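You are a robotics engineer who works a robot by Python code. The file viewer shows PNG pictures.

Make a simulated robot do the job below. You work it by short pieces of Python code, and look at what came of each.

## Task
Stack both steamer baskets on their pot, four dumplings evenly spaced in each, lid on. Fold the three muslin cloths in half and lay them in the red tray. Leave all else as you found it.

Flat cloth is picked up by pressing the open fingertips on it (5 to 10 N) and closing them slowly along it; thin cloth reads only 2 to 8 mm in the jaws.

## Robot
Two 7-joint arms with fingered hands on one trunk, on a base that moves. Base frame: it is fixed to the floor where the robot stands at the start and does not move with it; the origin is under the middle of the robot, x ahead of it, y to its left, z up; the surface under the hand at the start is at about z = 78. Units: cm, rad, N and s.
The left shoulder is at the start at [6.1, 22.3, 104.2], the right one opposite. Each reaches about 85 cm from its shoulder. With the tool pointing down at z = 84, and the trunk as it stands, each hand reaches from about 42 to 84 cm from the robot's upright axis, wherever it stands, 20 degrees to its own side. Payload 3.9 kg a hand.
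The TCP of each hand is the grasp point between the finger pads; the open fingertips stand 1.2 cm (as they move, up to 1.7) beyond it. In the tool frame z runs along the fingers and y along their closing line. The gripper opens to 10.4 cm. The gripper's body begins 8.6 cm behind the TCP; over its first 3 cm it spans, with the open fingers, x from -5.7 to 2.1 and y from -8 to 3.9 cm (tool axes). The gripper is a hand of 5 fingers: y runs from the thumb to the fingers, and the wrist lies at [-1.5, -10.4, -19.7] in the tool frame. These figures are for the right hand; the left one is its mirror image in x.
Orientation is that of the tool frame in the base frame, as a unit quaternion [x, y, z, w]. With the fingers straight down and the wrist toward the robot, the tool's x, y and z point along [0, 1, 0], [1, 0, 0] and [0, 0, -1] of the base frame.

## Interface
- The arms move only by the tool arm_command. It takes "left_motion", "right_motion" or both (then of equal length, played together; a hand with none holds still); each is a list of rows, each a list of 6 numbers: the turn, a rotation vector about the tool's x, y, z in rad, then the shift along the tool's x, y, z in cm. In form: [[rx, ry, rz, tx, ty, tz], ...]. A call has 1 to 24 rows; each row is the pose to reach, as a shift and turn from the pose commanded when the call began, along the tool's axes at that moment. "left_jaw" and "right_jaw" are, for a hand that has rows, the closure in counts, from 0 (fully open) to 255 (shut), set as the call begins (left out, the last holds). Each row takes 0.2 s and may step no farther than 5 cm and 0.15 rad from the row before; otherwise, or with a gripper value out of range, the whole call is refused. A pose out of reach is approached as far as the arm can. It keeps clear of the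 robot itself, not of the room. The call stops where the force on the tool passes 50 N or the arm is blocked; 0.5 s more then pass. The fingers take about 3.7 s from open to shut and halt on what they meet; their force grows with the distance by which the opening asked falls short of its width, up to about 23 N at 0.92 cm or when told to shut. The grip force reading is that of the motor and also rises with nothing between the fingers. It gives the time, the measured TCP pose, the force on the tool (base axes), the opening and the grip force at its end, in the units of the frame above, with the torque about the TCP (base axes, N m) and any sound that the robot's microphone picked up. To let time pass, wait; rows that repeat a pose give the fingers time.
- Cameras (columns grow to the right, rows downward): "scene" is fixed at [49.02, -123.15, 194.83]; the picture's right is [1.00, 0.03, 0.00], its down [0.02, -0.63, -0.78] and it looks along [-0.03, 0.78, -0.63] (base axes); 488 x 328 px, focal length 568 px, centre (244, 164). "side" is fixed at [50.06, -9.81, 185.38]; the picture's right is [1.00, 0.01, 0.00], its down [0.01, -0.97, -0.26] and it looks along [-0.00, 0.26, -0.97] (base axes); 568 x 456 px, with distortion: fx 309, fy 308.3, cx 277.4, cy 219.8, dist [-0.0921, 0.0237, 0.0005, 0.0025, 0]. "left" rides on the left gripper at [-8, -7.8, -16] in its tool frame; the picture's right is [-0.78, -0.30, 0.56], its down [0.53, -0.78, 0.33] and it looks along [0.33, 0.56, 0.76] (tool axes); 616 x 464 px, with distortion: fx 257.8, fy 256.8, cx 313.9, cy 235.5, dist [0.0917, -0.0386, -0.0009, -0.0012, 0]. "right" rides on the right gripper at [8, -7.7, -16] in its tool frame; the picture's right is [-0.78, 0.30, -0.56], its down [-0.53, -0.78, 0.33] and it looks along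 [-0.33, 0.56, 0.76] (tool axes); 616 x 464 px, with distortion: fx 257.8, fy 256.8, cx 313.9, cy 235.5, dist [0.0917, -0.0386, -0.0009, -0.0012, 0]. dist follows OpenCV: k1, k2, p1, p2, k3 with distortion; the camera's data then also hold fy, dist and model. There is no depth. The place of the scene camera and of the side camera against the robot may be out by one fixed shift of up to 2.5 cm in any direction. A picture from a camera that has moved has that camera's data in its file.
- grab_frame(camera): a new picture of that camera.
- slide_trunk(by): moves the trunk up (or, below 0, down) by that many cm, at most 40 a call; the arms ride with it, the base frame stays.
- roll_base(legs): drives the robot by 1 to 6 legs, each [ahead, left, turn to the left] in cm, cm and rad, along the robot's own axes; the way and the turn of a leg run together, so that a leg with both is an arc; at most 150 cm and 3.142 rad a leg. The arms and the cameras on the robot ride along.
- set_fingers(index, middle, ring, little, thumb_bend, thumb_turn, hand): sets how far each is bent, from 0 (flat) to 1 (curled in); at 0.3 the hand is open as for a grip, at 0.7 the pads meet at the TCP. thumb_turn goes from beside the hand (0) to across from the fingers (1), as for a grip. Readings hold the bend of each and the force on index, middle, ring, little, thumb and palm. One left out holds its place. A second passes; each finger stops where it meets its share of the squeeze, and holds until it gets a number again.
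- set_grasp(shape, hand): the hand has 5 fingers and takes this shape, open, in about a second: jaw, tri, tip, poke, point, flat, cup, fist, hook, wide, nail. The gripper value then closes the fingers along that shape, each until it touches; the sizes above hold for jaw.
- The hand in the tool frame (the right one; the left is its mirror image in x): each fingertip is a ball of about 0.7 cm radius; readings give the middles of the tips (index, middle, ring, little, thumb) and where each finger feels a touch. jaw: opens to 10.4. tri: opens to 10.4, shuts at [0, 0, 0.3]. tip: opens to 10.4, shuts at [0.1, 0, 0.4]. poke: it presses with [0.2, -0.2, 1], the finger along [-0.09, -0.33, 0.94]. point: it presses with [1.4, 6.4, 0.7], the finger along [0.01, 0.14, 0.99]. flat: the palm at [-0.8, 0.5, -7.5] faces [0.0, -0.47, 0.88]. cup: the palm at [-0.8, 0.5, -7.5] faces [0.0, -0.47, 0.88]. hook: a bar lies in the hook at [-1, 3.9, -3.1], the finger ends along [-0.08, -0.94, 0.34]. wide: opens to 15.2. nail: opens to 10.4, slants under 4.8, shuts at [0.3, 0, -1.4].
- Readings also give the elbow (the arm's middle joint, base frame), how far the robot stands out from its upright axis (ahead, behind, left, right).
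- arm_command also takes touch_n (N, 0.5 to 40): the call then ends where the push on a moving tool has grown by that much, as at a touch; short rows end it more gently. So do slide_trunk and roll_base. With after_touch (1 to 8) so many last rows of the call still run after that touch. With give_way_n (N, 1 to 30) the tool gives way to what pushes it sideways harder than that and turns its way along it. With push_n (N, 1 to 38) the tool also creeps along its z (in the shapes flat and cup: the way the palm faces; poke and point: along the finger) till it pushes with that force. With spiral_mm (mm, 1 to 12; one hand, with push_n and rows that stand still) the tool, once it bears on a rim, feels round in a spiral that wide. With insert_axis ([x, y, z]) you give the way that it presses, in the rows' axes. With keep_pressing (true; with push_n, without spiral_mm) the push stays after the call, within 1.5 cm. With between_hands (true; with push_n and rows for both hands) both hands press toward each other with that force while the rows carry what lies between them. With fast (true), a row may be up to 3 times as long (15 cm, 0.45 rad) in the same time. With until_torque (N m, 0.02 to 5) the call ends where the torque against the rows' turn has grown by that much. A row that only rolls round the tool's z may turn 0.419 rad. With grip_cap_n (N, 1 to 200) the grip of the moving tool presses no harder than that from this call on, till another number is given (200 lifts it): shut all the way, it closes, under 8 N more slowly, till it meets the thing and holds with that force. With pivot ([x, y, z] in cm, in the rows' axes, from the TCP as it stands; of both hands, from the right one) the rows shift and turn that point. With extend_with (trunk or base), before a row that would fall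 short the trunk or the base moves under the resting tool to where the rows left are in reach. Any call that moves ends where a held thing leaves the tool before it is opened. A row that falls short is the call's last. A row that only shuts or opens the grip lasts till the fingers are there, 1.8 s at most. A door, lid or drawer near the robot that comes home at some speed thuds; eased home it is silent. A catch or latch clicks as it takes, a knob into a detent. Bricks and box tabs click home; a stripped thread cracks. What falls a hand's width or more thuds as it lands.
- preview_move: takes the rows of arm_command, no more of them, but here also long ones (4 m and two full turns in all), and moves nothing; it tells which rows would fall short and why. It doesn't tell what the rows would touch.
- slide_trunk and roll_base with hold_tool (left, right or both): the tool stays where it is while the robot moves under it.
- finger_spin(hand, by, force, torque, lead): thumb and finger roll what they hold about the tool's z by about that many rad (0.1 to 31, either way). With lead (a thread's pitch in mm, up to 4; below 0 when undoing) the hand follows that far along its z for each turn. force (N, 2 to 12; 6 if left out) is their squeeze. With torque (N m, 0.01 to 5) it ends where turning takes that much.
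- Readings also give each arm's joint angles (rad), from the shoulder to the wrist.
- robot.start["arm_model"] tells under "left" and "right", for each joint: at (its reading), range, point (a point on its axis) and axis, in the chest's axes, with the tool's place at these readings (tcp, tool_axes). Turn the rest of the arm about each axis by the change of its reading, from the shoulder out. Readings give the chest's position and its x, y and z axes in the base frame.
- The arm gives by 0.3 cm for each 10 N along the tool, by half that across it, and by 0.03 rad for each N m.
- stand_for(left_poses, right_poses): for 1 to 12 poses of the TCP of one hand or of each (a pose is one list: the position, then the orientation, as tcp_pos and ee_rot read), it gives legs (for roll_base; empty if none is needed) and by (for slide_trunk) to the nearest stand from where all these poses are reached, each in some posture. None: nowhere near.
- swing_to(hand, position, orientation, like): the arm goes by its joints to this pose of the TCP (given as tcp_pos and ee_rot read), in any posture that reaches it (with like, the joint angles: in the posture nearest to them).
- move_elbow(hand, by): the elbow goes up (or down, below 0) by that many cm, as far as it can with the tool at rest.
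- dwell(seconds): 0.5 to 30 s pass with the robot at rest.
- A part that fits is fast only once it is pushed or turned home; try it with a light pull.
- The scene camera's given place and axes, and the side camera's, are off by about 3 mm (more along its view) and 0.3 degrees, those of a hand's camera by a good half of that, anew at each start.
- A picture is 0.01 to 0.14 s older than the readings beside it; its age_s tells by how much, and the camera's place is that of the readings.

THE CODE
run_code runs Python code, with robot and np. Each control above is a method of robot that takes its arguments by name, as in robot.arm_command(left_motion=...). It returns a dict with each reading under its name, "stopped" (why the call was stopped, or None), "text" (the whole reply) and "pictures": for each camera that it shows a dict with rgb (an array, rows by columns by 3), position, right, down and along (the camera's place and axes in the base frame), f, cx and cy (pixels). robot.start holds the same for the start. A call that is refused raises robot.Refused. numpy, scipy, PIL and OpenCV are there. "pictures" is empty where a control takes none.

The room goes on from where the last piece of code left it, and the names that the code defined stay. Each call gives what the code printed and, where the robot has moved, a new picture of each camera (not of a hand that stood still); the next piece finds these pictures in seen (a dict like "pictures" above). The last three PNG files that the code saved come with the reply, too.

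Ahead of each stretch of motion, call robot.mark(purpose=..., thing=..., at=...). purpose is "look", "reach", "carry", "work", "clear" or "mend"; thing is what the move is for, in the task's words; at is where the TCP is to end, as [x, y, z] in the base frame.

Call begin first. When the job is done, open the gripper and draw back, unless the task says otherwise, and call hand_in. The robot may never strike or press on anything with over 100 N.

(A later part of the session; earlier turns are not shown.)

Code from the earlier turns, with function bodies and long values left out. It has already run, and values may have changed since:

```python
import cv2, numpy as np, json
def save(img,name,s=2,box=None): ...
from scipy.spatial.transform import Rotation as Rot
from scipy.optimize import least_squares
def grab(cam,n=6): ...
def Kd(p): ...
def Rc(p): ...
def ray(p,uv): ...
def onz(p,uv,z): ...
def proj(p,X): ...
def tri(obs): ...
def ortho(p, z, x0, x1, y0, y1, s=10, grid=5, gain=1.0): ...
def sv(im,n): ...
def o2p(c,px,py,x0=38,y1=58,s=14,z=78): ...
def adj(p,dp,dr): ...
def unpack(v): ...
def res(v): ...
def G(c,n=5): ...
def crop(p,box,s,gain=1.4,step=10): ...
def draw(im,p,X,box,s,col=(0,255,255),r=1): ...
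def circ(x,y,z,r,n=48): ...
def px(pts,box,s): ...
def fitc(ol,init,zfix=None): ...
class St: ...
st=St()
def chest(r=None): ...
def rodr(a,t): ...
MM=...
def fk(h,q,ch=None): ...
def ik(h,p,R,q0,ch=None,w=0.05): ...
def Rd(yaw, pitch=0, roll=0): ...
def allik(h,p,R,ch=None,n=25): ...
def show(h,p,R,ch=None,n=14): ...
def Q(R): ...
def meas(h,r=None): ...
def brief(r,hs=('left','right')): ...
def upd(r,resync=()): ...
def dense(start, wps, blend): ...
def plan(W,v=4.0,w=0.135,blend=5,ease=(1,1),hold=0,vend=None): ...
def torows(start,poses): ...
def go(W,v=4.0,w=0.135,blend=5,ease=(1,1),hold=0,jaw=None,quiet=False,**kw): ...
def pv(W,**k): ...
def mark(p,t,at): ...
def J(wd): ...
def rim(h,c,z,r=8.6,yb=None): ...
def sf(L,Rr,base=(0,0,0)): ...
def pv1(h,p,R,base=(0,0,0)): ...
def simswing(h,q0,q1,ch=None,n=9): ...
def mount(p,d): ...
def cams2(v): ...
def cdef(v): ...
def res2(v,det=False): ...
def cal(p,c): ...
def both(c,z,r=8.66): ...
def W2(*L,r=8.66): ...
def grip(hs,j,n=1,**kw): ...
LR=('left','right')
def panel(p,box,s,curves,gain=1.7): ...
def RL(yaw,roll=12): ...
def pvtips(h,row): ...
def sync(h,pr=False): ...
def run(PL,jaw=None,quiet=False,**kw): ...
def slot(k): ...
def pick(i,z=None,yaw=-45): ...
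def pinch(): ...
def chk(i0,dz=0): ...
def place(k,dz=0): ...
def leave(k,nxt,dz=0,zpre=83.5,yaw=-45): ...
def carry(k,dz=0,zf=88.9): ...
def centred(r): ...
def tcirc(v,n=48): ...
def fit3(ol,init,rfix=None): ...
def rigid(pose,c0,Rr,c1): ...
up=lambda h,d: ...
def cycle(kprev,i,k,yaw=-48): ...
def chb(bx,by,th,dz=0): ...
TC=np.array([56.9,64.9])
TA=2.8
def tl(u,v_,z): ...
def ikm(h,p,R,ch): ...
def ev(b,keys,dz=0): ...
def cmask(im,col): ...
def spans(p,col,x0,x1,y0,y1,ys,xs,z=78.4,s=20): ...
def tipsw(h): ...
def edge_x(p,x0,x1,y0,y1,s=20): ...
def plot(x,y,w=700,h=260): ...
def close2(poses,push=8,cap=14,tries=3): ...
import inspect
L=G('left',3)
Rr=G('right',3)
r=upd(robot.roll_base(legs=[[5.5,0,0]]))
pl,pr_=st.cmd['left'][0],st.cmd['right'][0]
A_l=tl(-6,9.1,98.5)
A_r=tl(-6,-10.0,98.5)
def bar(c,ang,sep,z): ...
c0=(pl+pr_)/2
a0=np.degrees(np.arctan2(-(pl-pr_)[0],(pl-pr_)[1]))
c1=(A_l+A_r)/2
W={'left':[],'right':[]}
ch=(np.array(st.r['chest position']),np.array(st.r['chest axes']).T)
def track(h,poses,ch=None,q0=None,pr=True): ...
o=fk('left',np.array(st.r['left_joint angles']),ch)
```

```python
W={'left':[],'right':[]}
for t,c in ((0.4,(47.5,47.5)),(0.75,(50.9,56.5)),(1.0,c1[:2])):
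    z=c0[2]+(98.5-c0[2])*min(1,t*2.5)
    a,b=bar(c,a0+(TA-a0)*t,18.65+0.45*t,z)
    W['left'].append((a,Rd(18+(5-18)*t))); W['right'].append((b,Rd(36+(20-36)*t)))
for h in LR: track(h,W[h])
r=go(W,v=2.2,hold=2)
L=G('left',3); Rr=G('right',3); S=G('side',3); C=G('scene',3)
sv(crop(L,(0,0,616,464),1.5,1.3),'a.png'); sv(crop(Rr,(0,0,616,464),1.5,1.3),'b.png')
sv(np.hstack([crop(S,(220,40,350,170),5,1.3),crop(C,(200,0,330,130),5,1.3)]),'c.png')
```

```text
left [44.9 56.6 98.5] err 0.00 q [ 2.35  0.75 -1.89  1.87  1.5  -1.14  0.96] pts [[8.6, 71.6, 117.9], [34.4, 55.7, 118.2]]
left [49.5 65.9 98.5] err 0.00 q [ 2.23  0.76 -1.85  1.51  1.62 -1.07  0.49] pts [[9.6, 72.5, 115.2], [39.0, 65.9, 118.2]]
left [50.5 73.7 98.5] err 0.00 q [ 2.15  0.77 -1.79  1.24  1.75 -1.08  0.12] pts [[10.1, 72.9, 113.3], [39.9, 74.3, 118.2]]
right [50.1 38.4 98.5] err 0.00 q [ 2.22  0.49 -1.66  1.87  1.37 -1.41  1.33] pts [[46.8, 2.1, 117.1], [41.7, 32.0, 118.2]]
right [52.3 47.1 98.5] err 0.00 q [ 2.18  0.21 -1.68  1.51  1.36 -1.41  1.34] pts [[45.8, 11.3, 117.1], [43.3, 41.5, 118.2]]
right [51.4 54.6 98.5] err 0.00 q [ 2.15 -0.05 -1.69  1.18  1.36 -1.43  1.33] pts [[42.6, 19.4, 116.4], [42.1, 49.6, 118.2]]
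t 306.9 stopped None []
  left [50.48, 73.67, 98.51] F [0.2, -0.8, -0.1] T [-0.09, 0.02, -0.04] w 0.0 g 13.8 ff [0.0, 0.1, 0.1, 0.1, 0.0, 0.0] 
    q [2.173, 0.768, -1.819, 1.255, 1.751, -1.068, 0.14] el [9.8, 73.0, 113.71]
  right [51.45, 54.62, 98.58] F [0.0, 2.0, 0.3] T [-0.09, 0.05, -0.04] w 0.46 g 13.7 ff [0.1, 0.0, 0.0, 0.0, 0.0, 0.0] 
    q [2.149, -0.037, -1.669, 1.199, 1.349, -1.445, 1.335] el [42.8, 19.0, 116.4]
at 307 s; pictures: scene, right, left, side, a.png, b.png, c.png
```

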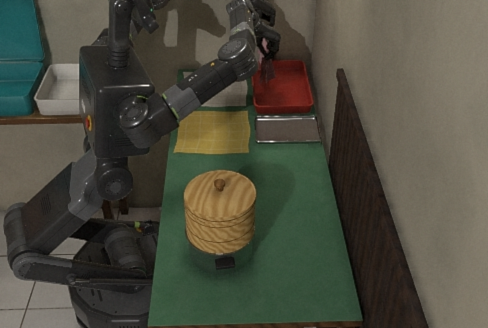

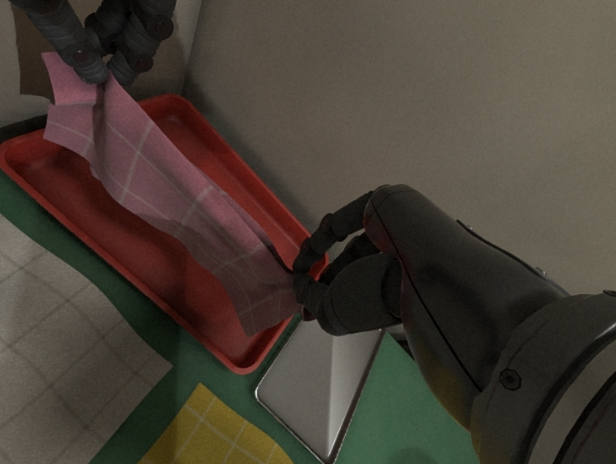

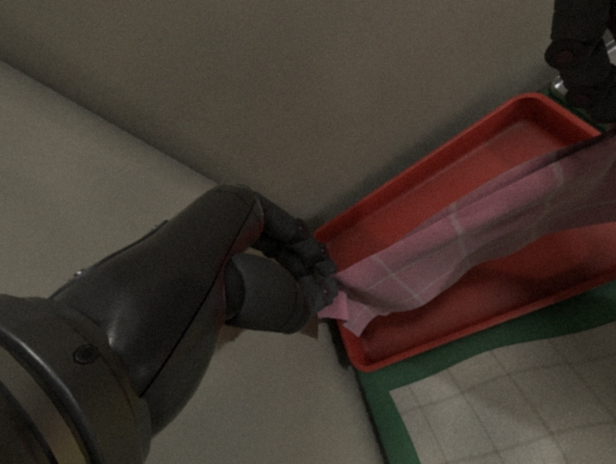

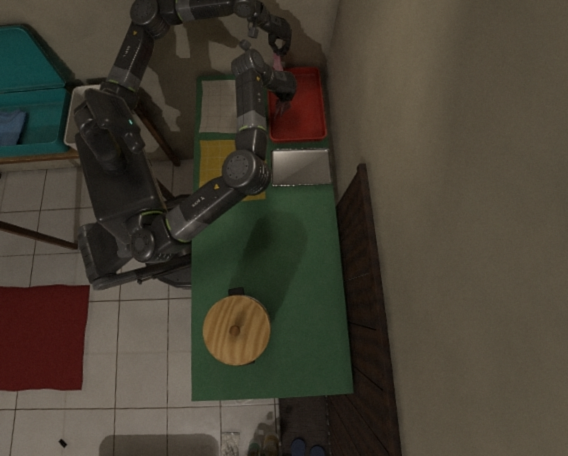

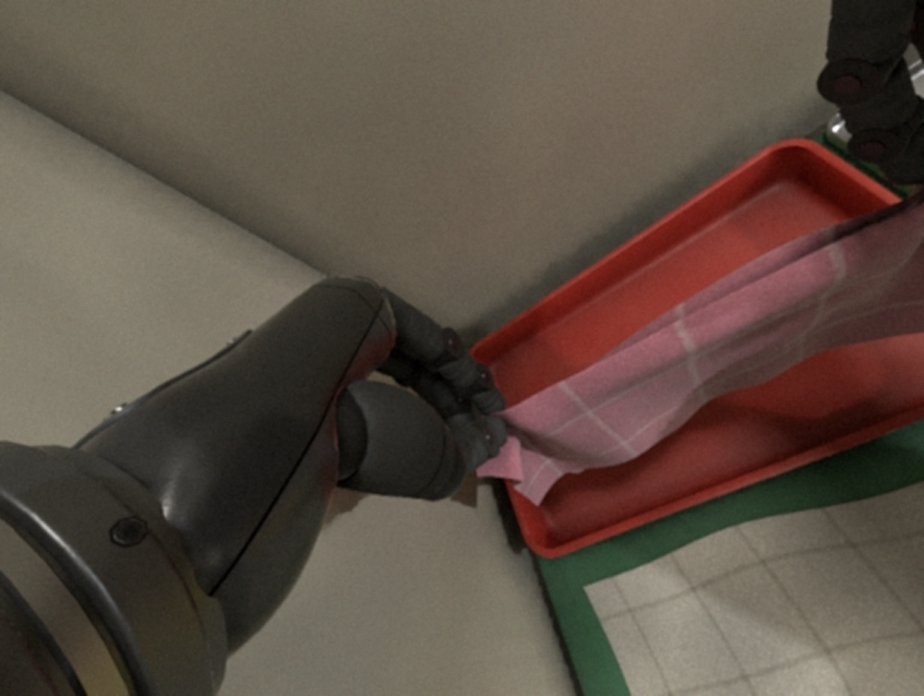

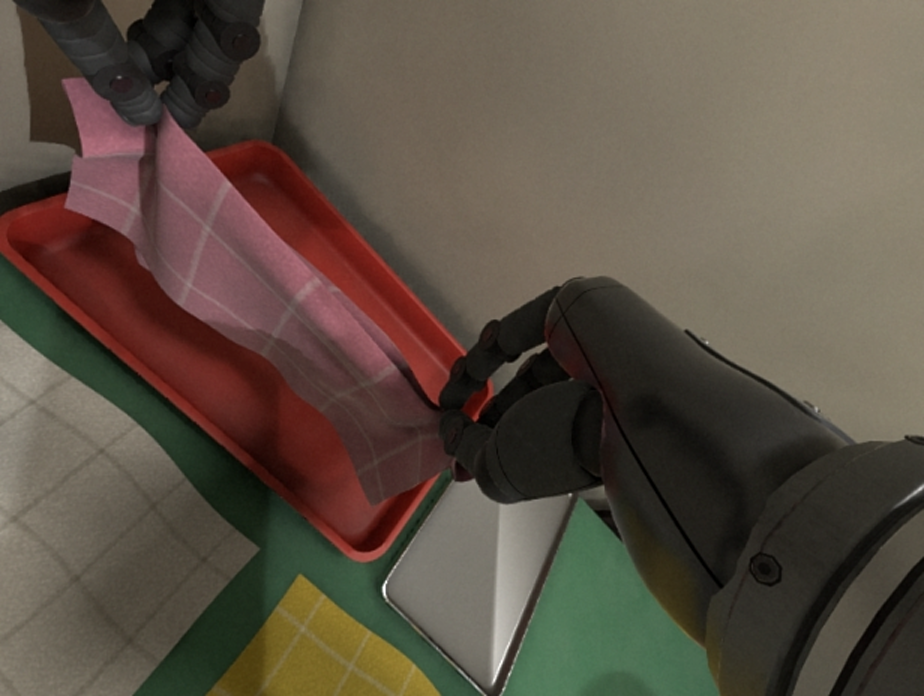

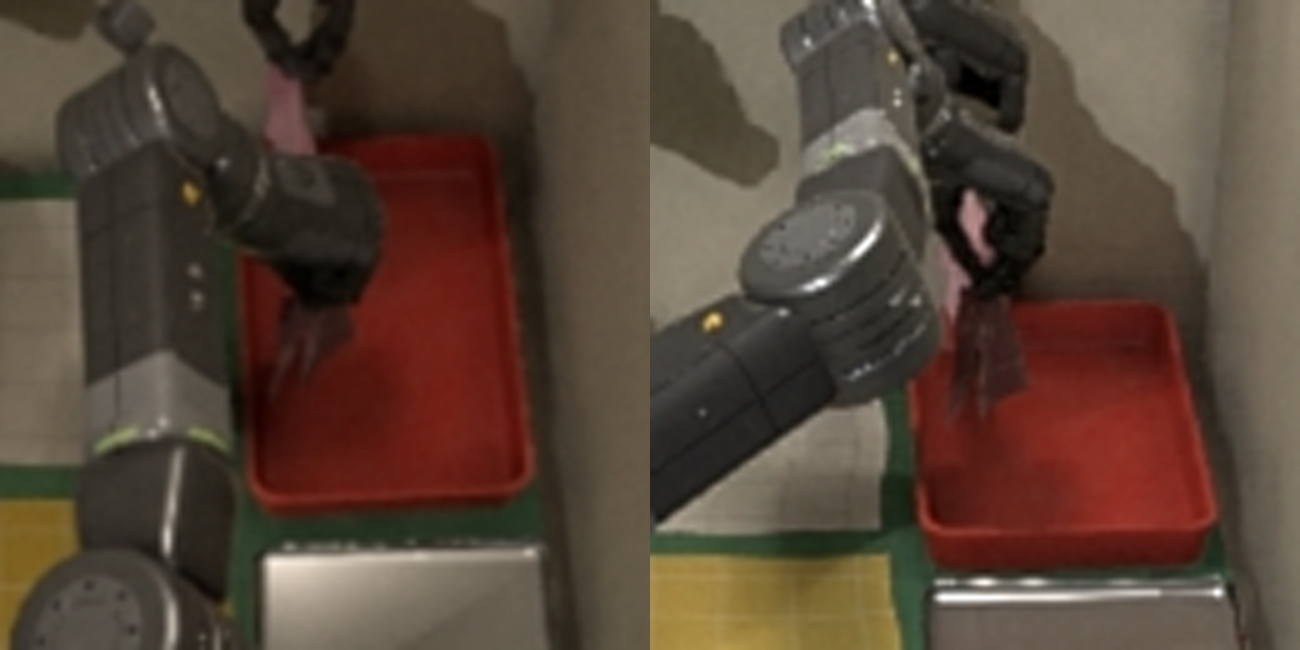

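```python
S=G('side',12); C=G('scene',12)
def gam(p,box,s,g=0.6,gain=1.3):
    im=p['rgb'][box[1]:box[3],box[0]:box[2]].astype(float)/255
    im=np.clip((im*gain)**g,0,1)*255
    return cv2.resize(im.astype(np.uint8),None,fx=s,fy=s,interpolation=cv2.INTER_CUBIC)
sv(np.hstack([gam(S,(260,45,310,130),10),gam(C,(245,20,295,105),10)]),'c.png')
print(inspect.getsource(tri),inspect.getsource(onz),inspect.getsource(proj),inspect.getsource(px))
sv(gam(Rr,(30,30,330,360),3),'b.png'); sv(gam(L,(296,100,616,400),3),'a.png')
```

```text
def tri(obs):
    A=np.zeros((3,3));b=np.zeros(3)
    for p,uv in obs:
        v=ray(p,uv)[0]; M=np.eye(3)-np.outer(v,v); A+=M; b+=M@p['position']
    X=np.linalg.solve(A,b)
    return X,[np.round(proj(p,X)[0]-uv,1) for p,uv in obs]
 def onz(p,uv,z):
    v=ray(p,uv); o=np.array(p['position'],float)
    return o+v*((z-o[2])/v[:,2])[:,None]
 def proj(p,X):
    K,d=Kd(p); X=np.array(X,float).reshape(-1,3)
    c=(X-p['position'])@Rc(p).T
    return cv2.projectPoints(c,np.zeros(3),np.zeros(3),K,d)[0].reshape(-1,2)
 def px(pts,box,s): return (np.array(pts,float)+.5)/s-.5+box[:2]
at 307 s; pictures: c.png, b.png, a.png
```

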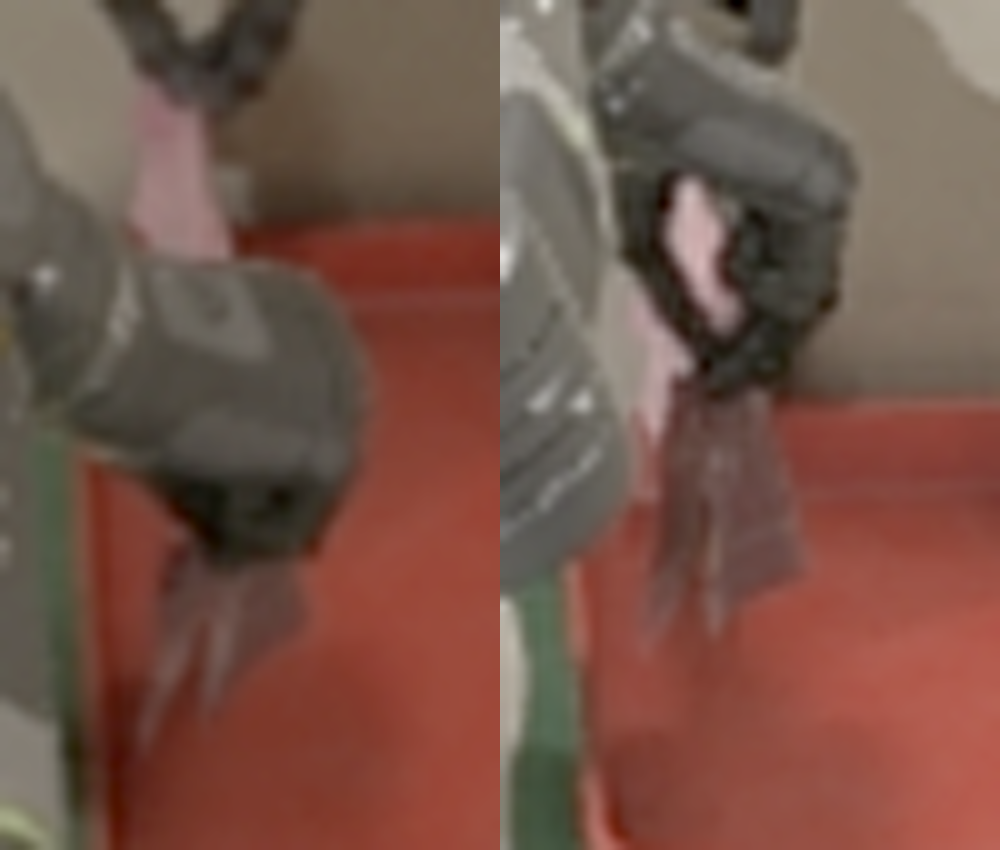

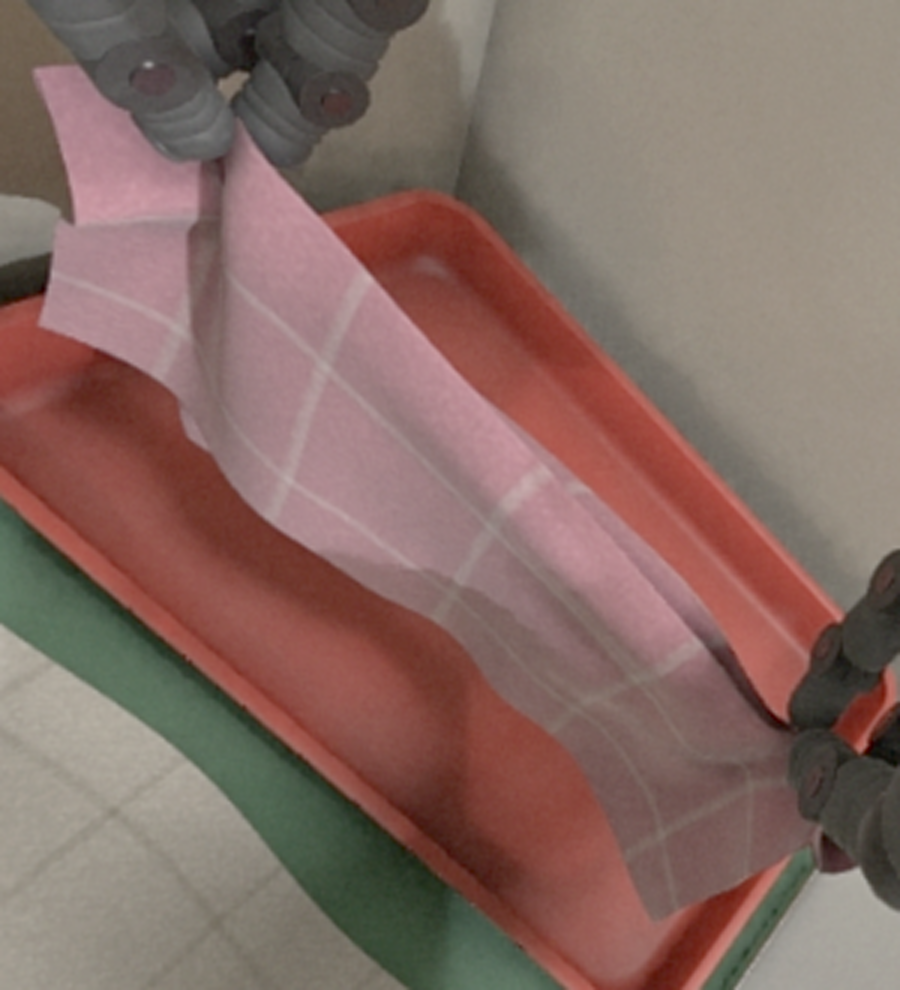

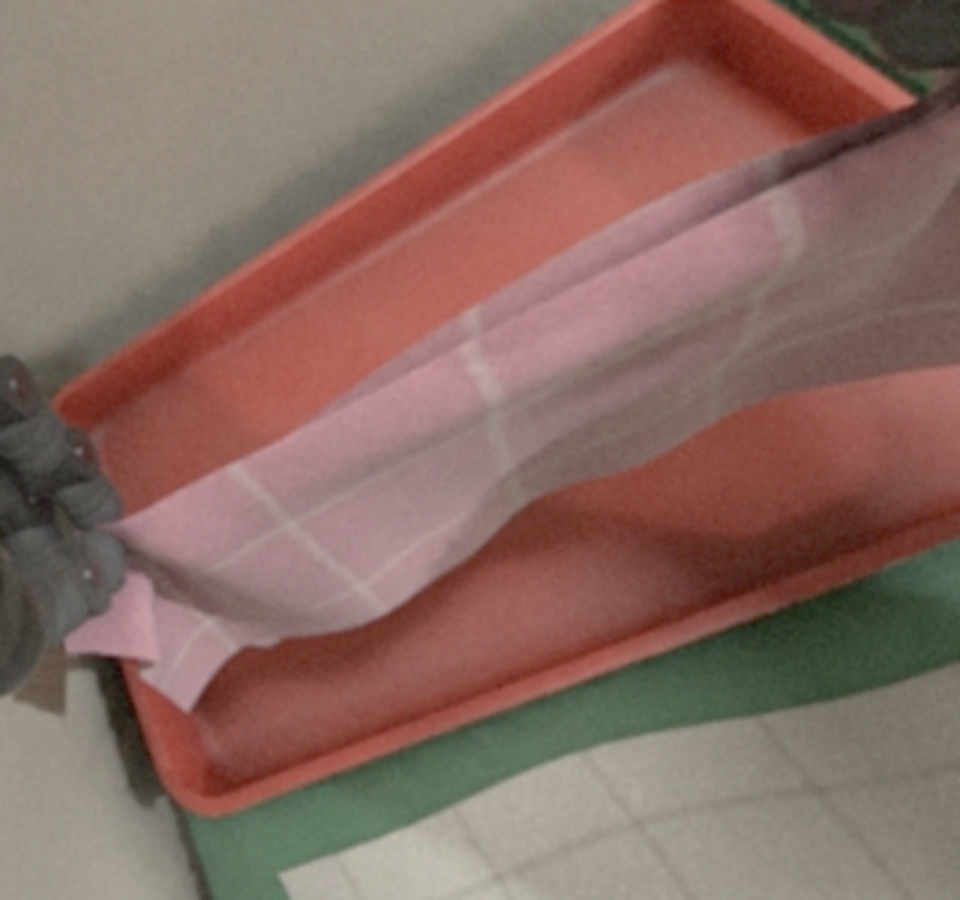

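```python
def loc(P):
    P=np.atleast_2d(P); a=np.radians(TA); d=P[:,:2]-TC[:2]
    return np.round(np.c_[d[:,0]*np.cos(a)+d[:,1]*np.sin(a),-d[:,0]*np.sin(a)+d[:,1]*np.cos(a),P[:,2]],1)
bs=(260,45,310,130); bc=(245,20,295,105); br=(30,30,330,360); bl=(296,100,616,400)
for nm,obs in (('nearR',[(S,px((143,755),bs,10)),(C,px((145,655),bc,10)),(Rr,px((655,918),br,3))]),
               ('farR',[(S,px((208,722),bs,10)),(C,px((215,635),bc,10))]),
               ('farbulge',[(S,px((310,625),bs,10)),(C,px((305,570),bc,10))]),
               ('nearL',[(Rr,px((40,325),br,3)),(L,px((190,712),bl,3))]),
               ('near+10',[(Rr,px((160,378),br,3)),(L,px((240,648),bl,3))]),
               ('near+5',[(Rr,px((272,520),br,3)),(L,px((385,610),bl,3))]),
               ('near0',[(Rr,px((438,618),br,3)),(L,px((520,508),bl,3))]),
               ('near-5',[(Rr,px((548,732),br,3)),(L,px((712,422),bl,3))]),
               ('topL',[(Rr,px((35,68),br,3)),(L,px((68,650),bl,3))])):
    X,e=tri(obs); print(nm,loc(X),e)
```

```text
nearR [[ -8.8 -11.9  88. ]] [array([ 0.4, -0.1]), array([ 0.1, -0.1]), array([-1.2,  2. ])]
farR [[ -6.4 -10.8  88.1]] [array([0.3, 0. ]), array([-0.4, -0. ])]
farbulge [[-2.8 -7.1 88.6]] [array([-0.2,  0. ]), array([ 0.2, -0. ])]
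nearL [[-8.7 11.6 88.9]] [array([0.4, 0. ]), array([-0. ,  0.3])]
near+10 [[-7.6  9.  89.4]] [array([ 0.8, -0. ]), array([0. , 0.5])]
near+5 [[-8.2  4.5 89.1]] [array([ 0.7, -0.1]), array([0.1, 0.6])]
near0 [[-6.9 -0.1 88.7]] [array([-0.4,  0.1]), array([-0.1, -0.4])]
near-5 [[-6.9 -5.  88.4]] [array([ 0.6, -0.2]), array([0.2, 0.7])]
topL [[-8.3  9.8 98.7]] [array([1.6, 0.1]), array([-0.,  1.])]
at 307 s; pictures: none, as the robot has not moved
```

```python
def WP(pts,vl=9.05,vr=-9.85,yl=5,yr=20):
    W={'left':[],'right':[]}
    for p in pts:
        if len(p)==2: p=(p[0],p[1],p[0],p[1])
        W['left'].append((tl(p[0],vl,p[1]),Rd(yl))); W['right'].append((tl(p[2],vr,p[3]),Rd(yr)))
    return W
pv(WP([(-6.5,93.3),(-1,91.5),(0.7,89.5),(5.5,80)]))
mark('carry','pink muslin cloth',tl(5,9.05,80))
r=go(WP([(-7,93.6),(-2,91.6),(0.3,89.6)]),v=1.6,blend=3,hold=2)
def look(n=6,show='LRC'):
    global L,Rr,S,C
    L=G('left',n); Rr=G('right',n); S=G('side',n*2); C=G('scene',n*2)
    sv(gam(L,bl,3),'a.png'); sv(gam(Rr,br,3),'b.png'); sv(np.hstack([gam(S,bs,8),gam(C,bc,8)]),'c.png')
bs=(260,55,335,145); bc=(245,30,320,120); br=(0,30,330,360); bl=(296,70,616,400)
look()
```

```text
8 rows; every row is in reach
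left fingertips at the last pose, as now bent (base frame): [[62.8, 73.5, 79.6], [61.8, 75.1, 79.6], [61.2, 76.7, 86.6], [61.1, 77.9, 87.1], [61.5, 73.8, 79.8]]
right fingertips at the last pose, as now bent (base frame): [[63.5, 56.5, 79.7], [62.9, 54.1, 79.8], [63.4, 52.8, 86.6], [63.7, 51.7, 87.1], [62.5, 55.6, 80.0]]
t 309.8 stopped None []
  left [56.75, 73.99, 89.65] F [0.0, -0.2, -0.2] T [-0.09, -0.01, -0.05] w 0.0 g 13.7 ff [0.1, 0.1, 0.0, 0.0, 0.0, 0.0] 
    q [1.979, 0.602, -1.834, 1.018, 1.759, -0.908, 0.058] el [15.8, 70.9, 109.7]
  right [57.64, 55.03, 89.67] F [0.1, 1.4, 0.3] T [-0.08, 0.05, -0.02] w 0.46 g 13.9 ff [0.0, 0.0, 0.0, 0.0, 0.1, 0.1] 
    q [1.908, -0.024, -1.634, 1.077, 1.127, -1.347, 1.244] el [44.9, 19.6, 108.8]
at 310 s; pictures: scene, right, left, side, a.png, b.png, c.png
```

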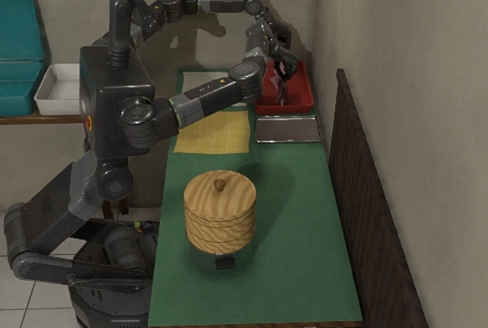

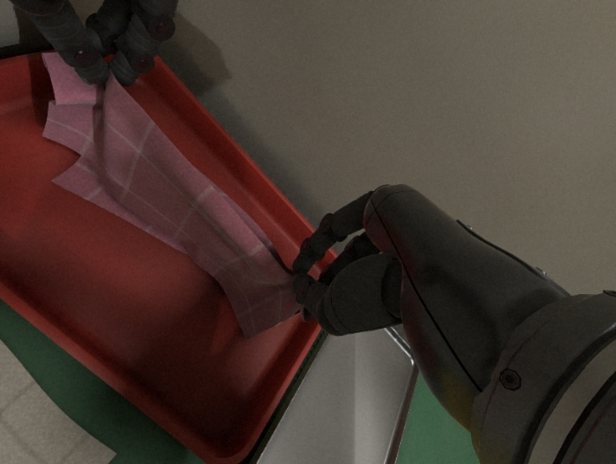

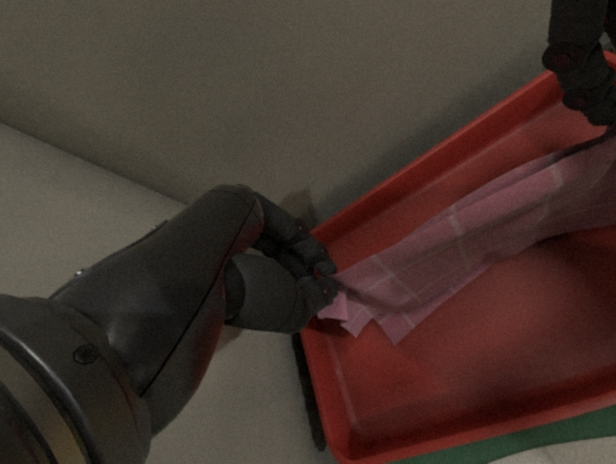

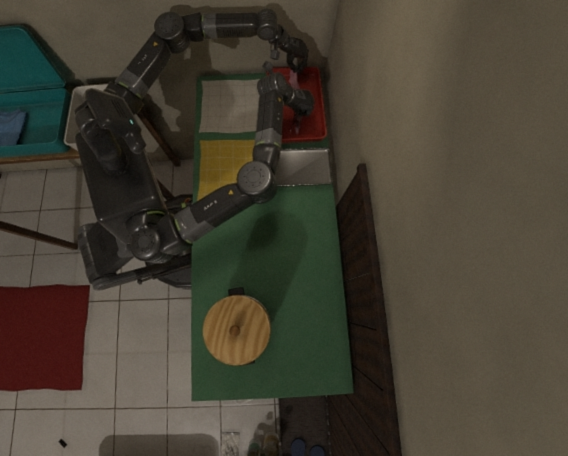

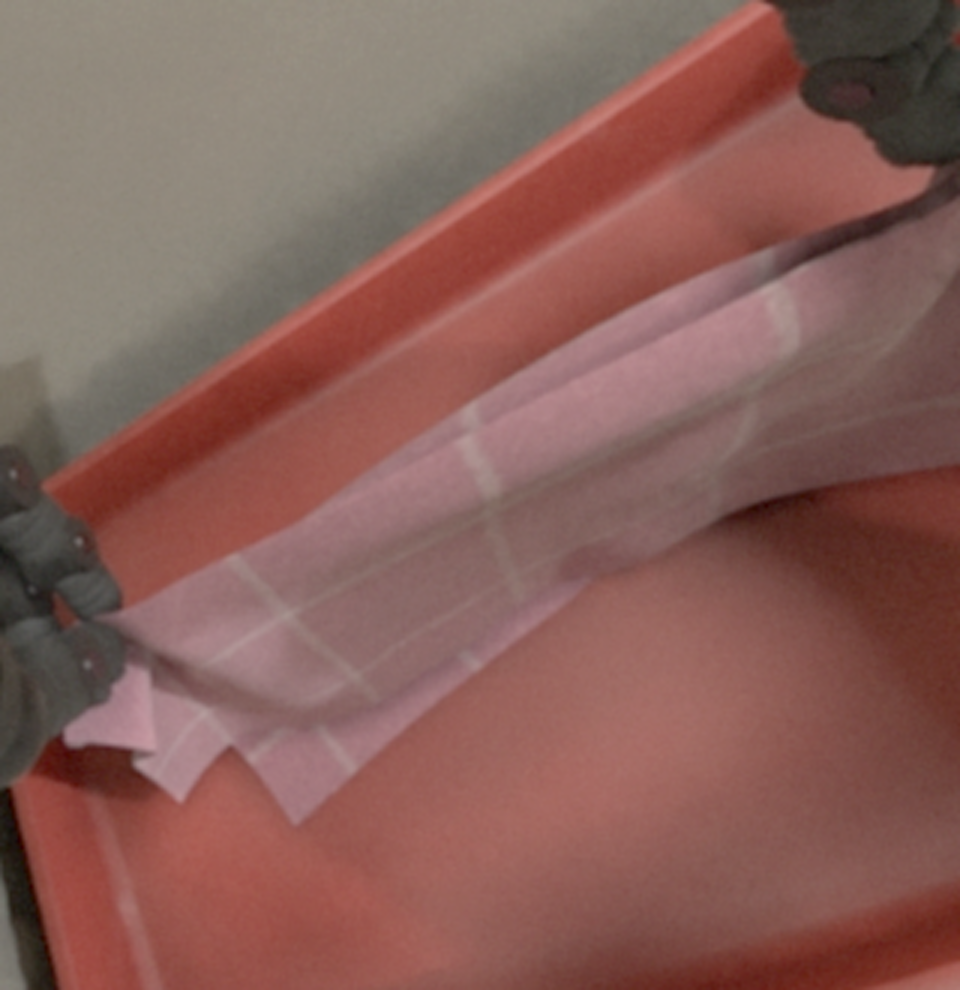

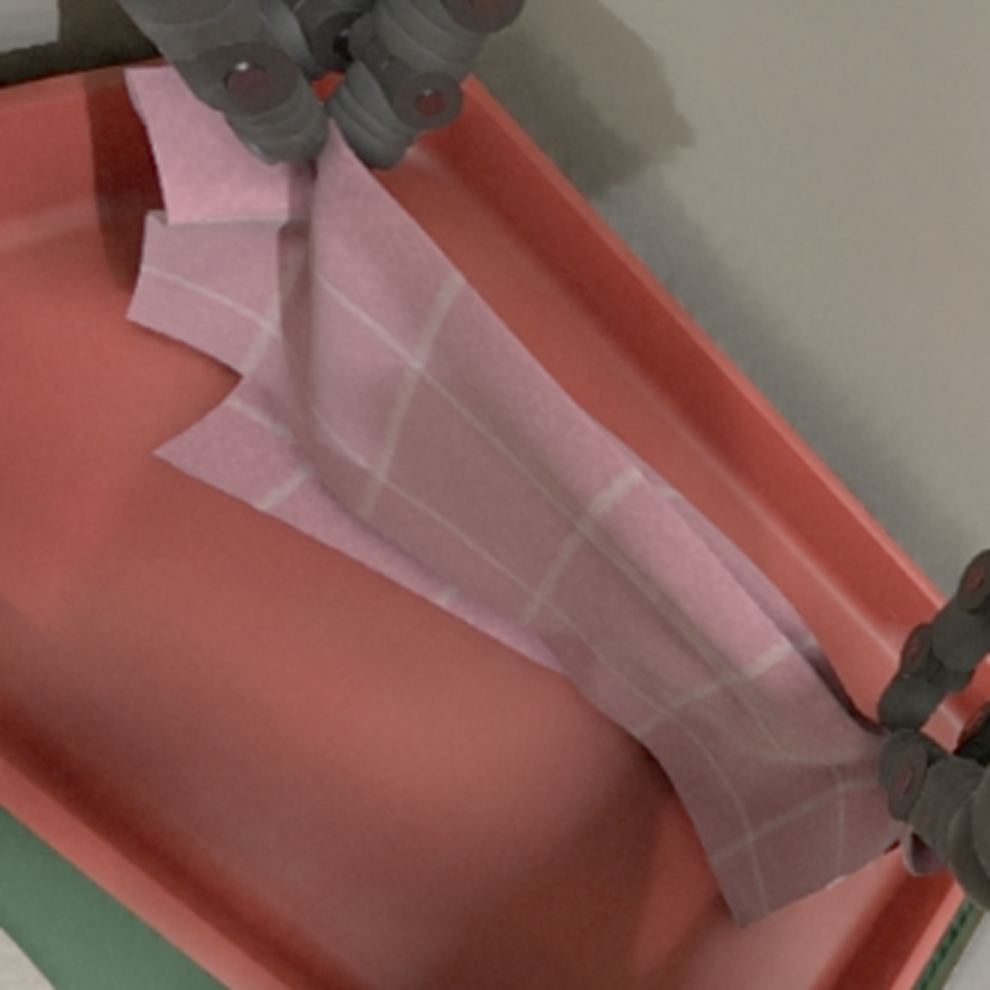

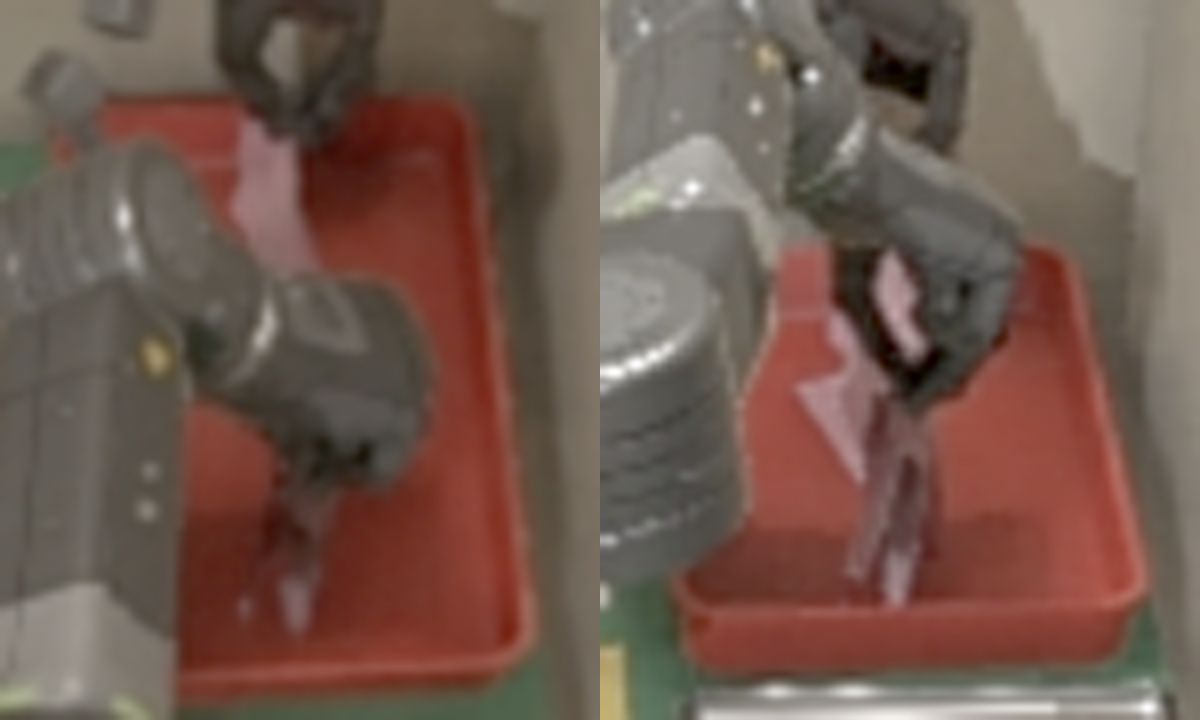

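```python
def T2(nm,r_,l_):
    X,e=tri([(Rr,px(r_,br,3)),(L,px(l_,bl,3))]); print(nm,loc(X),np.round(np.abs(e).max(),1))
T2('farL',(153,455),(297,825)); T2('far+10',(260,508),(355,772)); T2('far+5',(443,602),(477,668))
T2('nearL',(127,318),(182,803)); T2('near+10',(243,375),(230,745)); T2('near+5',(365,517),(380,703)); T2('near0',(525,622),(525,602)); T2('near-5',(640,735),(715,520))
X,e=tri([(S,px((245,615),bs,8)),(C,px((250,600),bc,8)),(Rr,px((742,928),br,3))]); print('nearR',loc(X),e)
X,e=tri([(S,px((297,635),bs,8)),(C,px((297,612),bc,8))]); print('farR',loc(X),e)
print(loc(onz(S,px([(297,635)],bs,8),78.8)), loc(onz(Rr,px([(153,455),(560,670)],br,3),78.7)))
```

```text
farL [[-4.   8.9 78.9]] 1.1
far+10 [[-3.2  6.5 79.1]] 0.7
far+5 [[-1.8  1.9 79. ]] 0.3
nearL [[-2.3 11.9 80. ]] 0.6
near+10 [[-1.2  9.7 79.7]] 0.5
near+5 [[-1.9  4.7 80.2]] 0.1
near0 [[-0.9 -0.1 80.2]] 0.1
near-5 [[-0.7 -5.  79.5]] 0.3
nearR [[ -2.6 -11.8  79.4]] [array([ 0.1, -0. ]), array([-0.3,  0.1]), array([ 0.6, -0.6])]
farR [[ -0.3 -13.1  79.7]] [array([-0.3,  0. ]), array([ 0.3, -0. ])]
[[ -0.1 -12.6  78.8]] [[-4.   9.1 78.7]
 [-0.7 -1.7 78.7]]
at 310 s; pictures: none, as the robot has not moved
```

```python
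def WP2(pts,yl=5,yr=20):
    return {'left':[(tl(*p[0]),Rd(yl)) for p in pts],'right':[(tl(*p[1]),Rd(yr)) for p in pts]}
r=go(WP2([((-0.4,8.2,90.2),(-1.8,-10.6,90.5)),((-1.4,7.2,89.5),(-3.6,-11.55,89.8))]),v=1.2,blend=2,hold=2)
look()
```

```text
t 311.9 stopped None []
  left [55.13, 72.08, 89.47] F [-0.1, -0.4, -0.2] T [-0.09, -0.01, -0.06] w 0.0 g 13.7 ff [0.1, 0.1, 0.0, 0.0, 0.0, 0.0] 
    q [2.009, 0.661, -1.859, 1.18, 1.691, -0.89, 0.182] el [14.0, 71.9, 110.2]
  right [53.9, 53.13, 89.84] F [0.0, 1.4, 0.5] T [-0.08, 0.04, -0.03] w 0.44 g 14.0 ff [0.1, 0.0, 0.0, 0.0, 0.0, 0.1] 
    q [1.922, 0.044, -1.621, 1.302, 1.108, -1.429, 1.381] el [45.9, 17.5, 109.3]
at 312 s; pictures: scene, right, left, side, a.png, b.png, c.png
```

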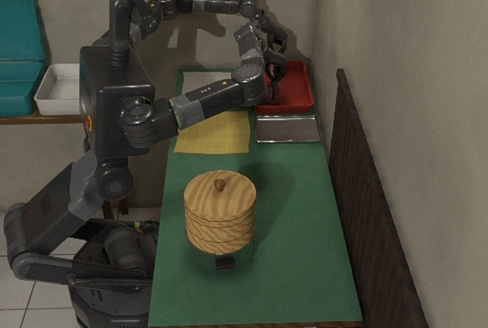

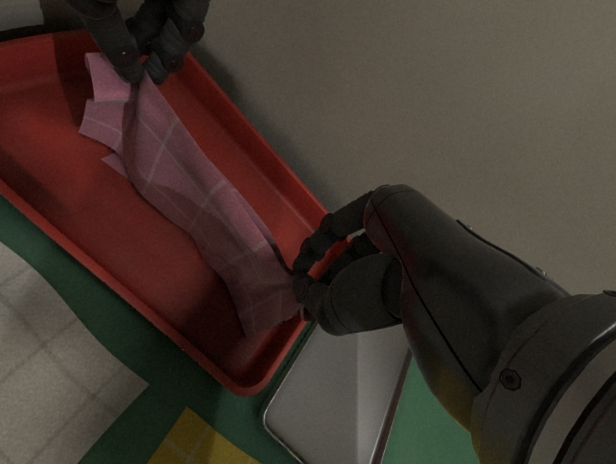

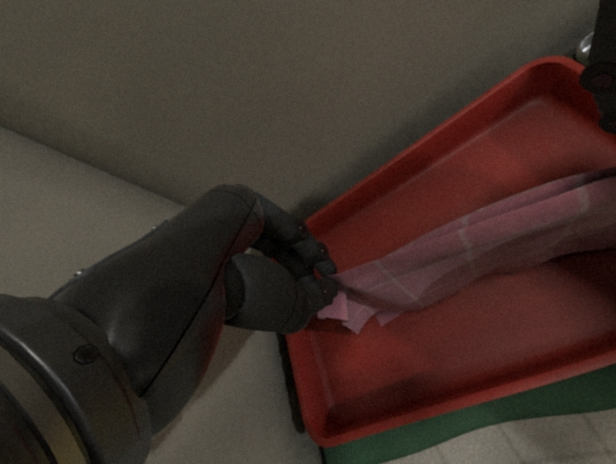

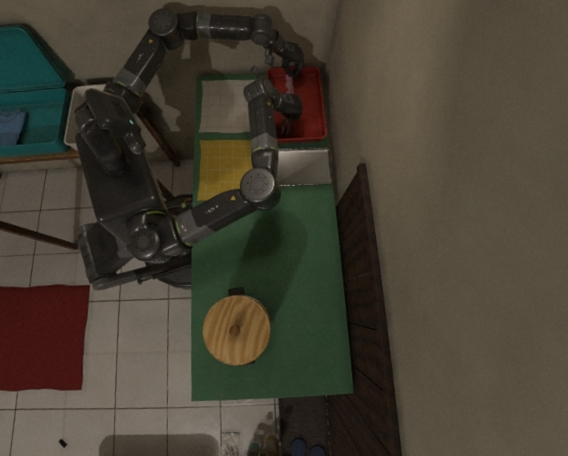

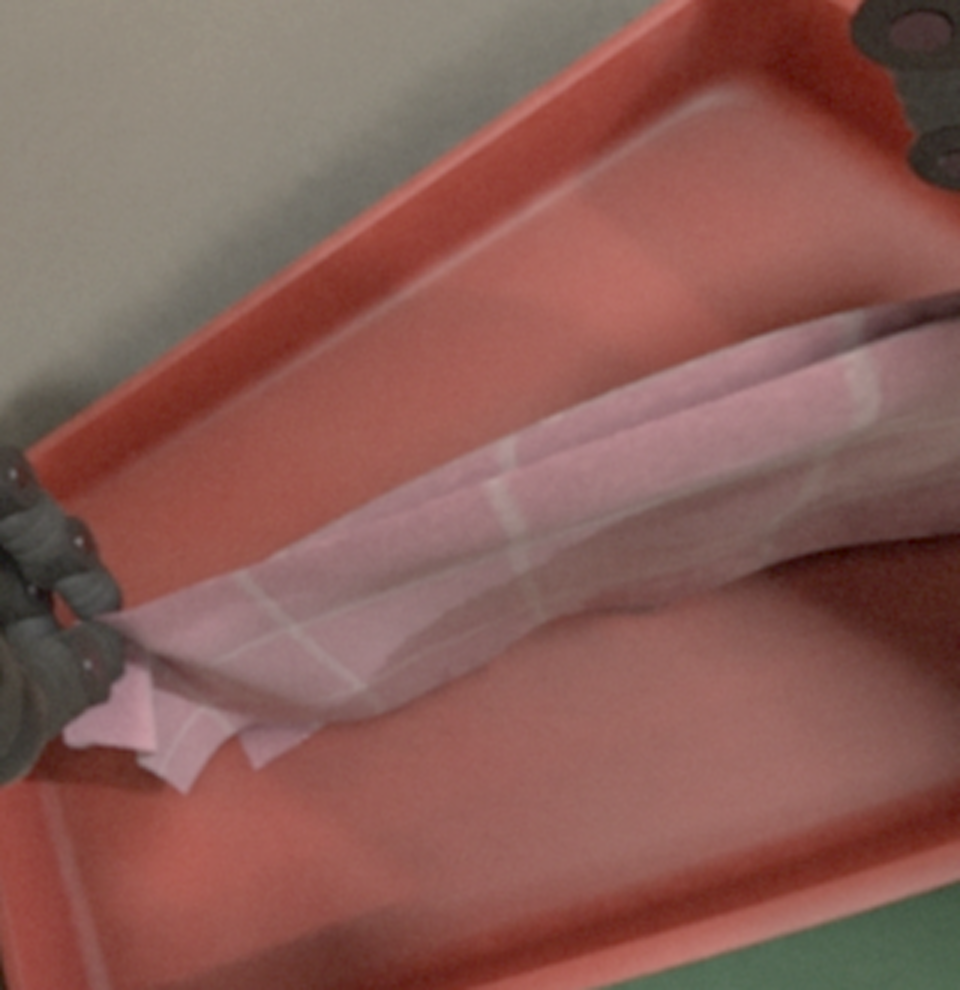

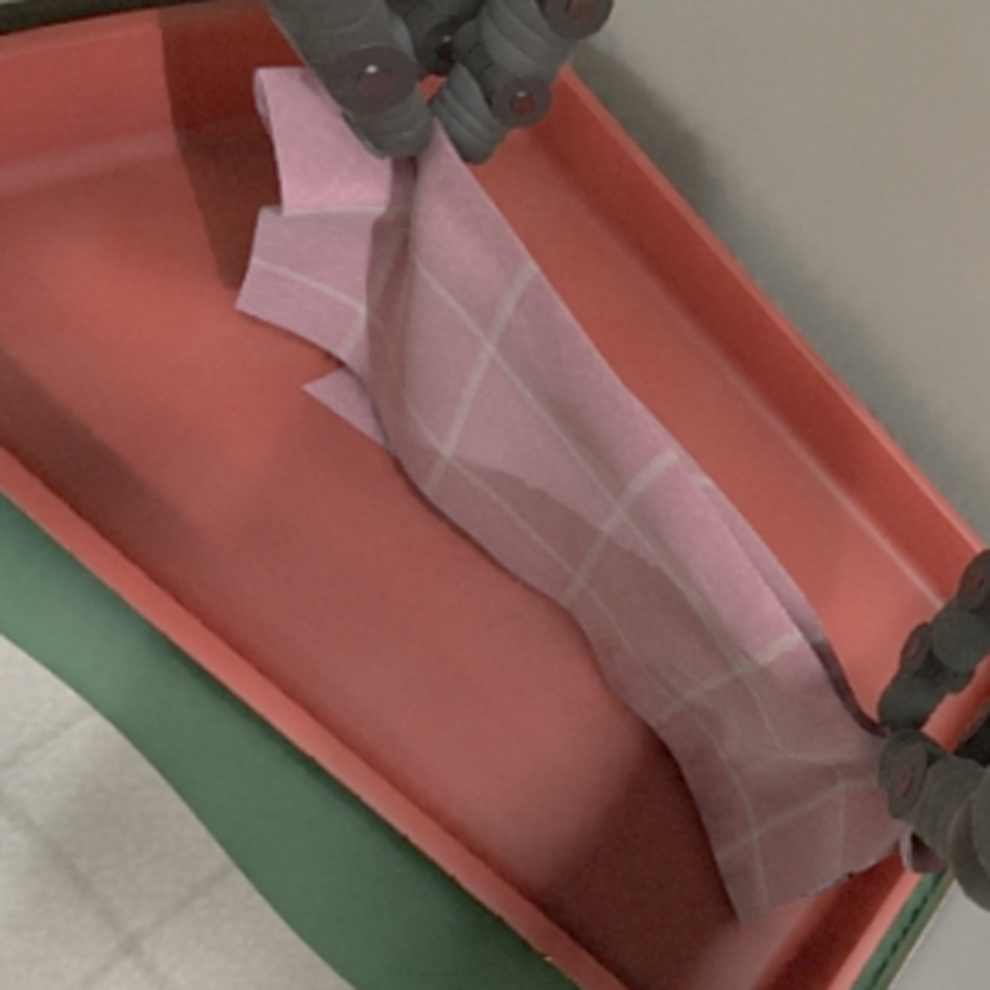

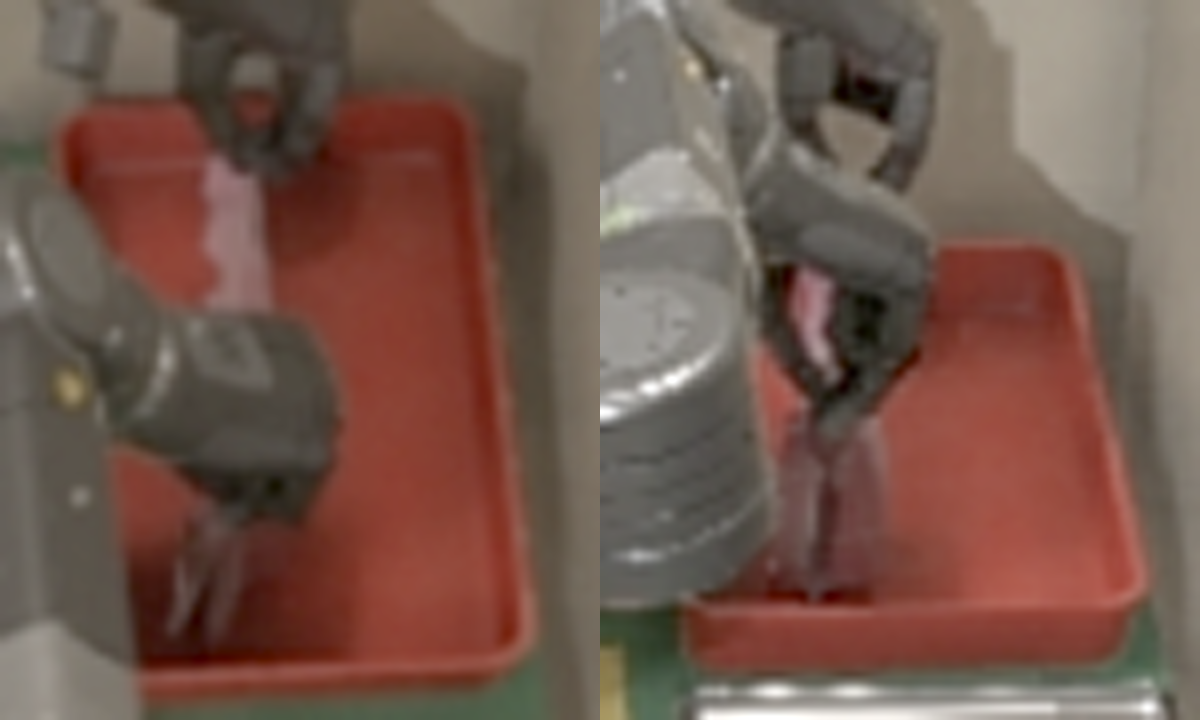

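```python
T2('farL',(303,387),(255,768))
T2('nearL',(236,308),(184,793)); T2('near+10',(340,358),(228,735)); T2('near+5',(430,495),(382,712)); T2('near0',(567,607),(540,622)); T2('near-5',(650,725),(760,572))
X,e=tri([(S,px((172,638),bs,8)),(Rr,px((742,922),br,3))]); print('nearR',loc(X),e)
print(loc(onz(S,px([(212,645)],bs,8),79.3)))
```

```text
farL [[-3.8  7.7 78.7]] 1.0
nearL [[-3.7 10.2 79.3]] 0.7
near+10 [[-2.5  7.9 79.1]] 0.2
near+5 [[-3.8  2.9 79.6]] 0.1
near0 [[-3.1 -2.  79.2]] 0.2
near-5 [[-4.1 -6.7 79.7]] 0.1
nearR [[ -6.4 -13.3  79.9]] [array([-0.4,  0.1]), array([ 0.9, -1.6])]
[[ -4.3 -13.3  79.3]]
at 312 s; pictures: none, as the robot has not moved
```

```python
pts=[]
for th in (25,40,55,70):
    s_,c_=np.sin(np.radians(th)),np.cos(np.radians(th))
    pts.append(((-3.6+9.3*s_,7.1,79.8+9.3*c_),(-4.8+9.6*s_,-11.7,79.8+9.6*c_)))
print(np.round(pts,1))
r=go(WP2(pts),v=1.5,blend=2,hold=2)
look()
```

```text
[[[  0.3   7.1  88.2]
  [ -0.7 -11.7  88.5]]

 [[  2.4   7.1  86.9]
  [  1.4 -11.7  87.2]]

 [[  4.    7.1  85.1]
  [  3.1 -11.7  85.3]]

 [[  5.1   7.1  83. ]
  [  4.2 -11.7  83.1]]]
t 314.5 stopped None []
  left [61.68, 72.25, 82.99] F [-0.1, 0.4, -0.3] T [-0.09, -0.02, -0.04] w 0.0 g 13.9 ff [0.1, 0.0, 0.1, 0.0, 0.0, 0.1] 
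    q [1.805, 0.412, -1.775, 0.744, 1.752, -0.834, -0.031] el [21.1, 67.1, 105.3]
  right [61.72, 53.41, 83.15] F [0.0, 0.6, 0.4] T [-0.07, 0.05, -0.03] w 0.44 g 14.3 ff [0.0, 0.1, 0.0, 0.1, 0.0, 0.0] 
    q [1.784, 0.016, -1.67, 1.012, 1.051, -1.222, 1.203] el [45.8, 18.5, 105.0]
at 327 s; pictures: scene, right, left, side, a.png, b.png, c.png
```

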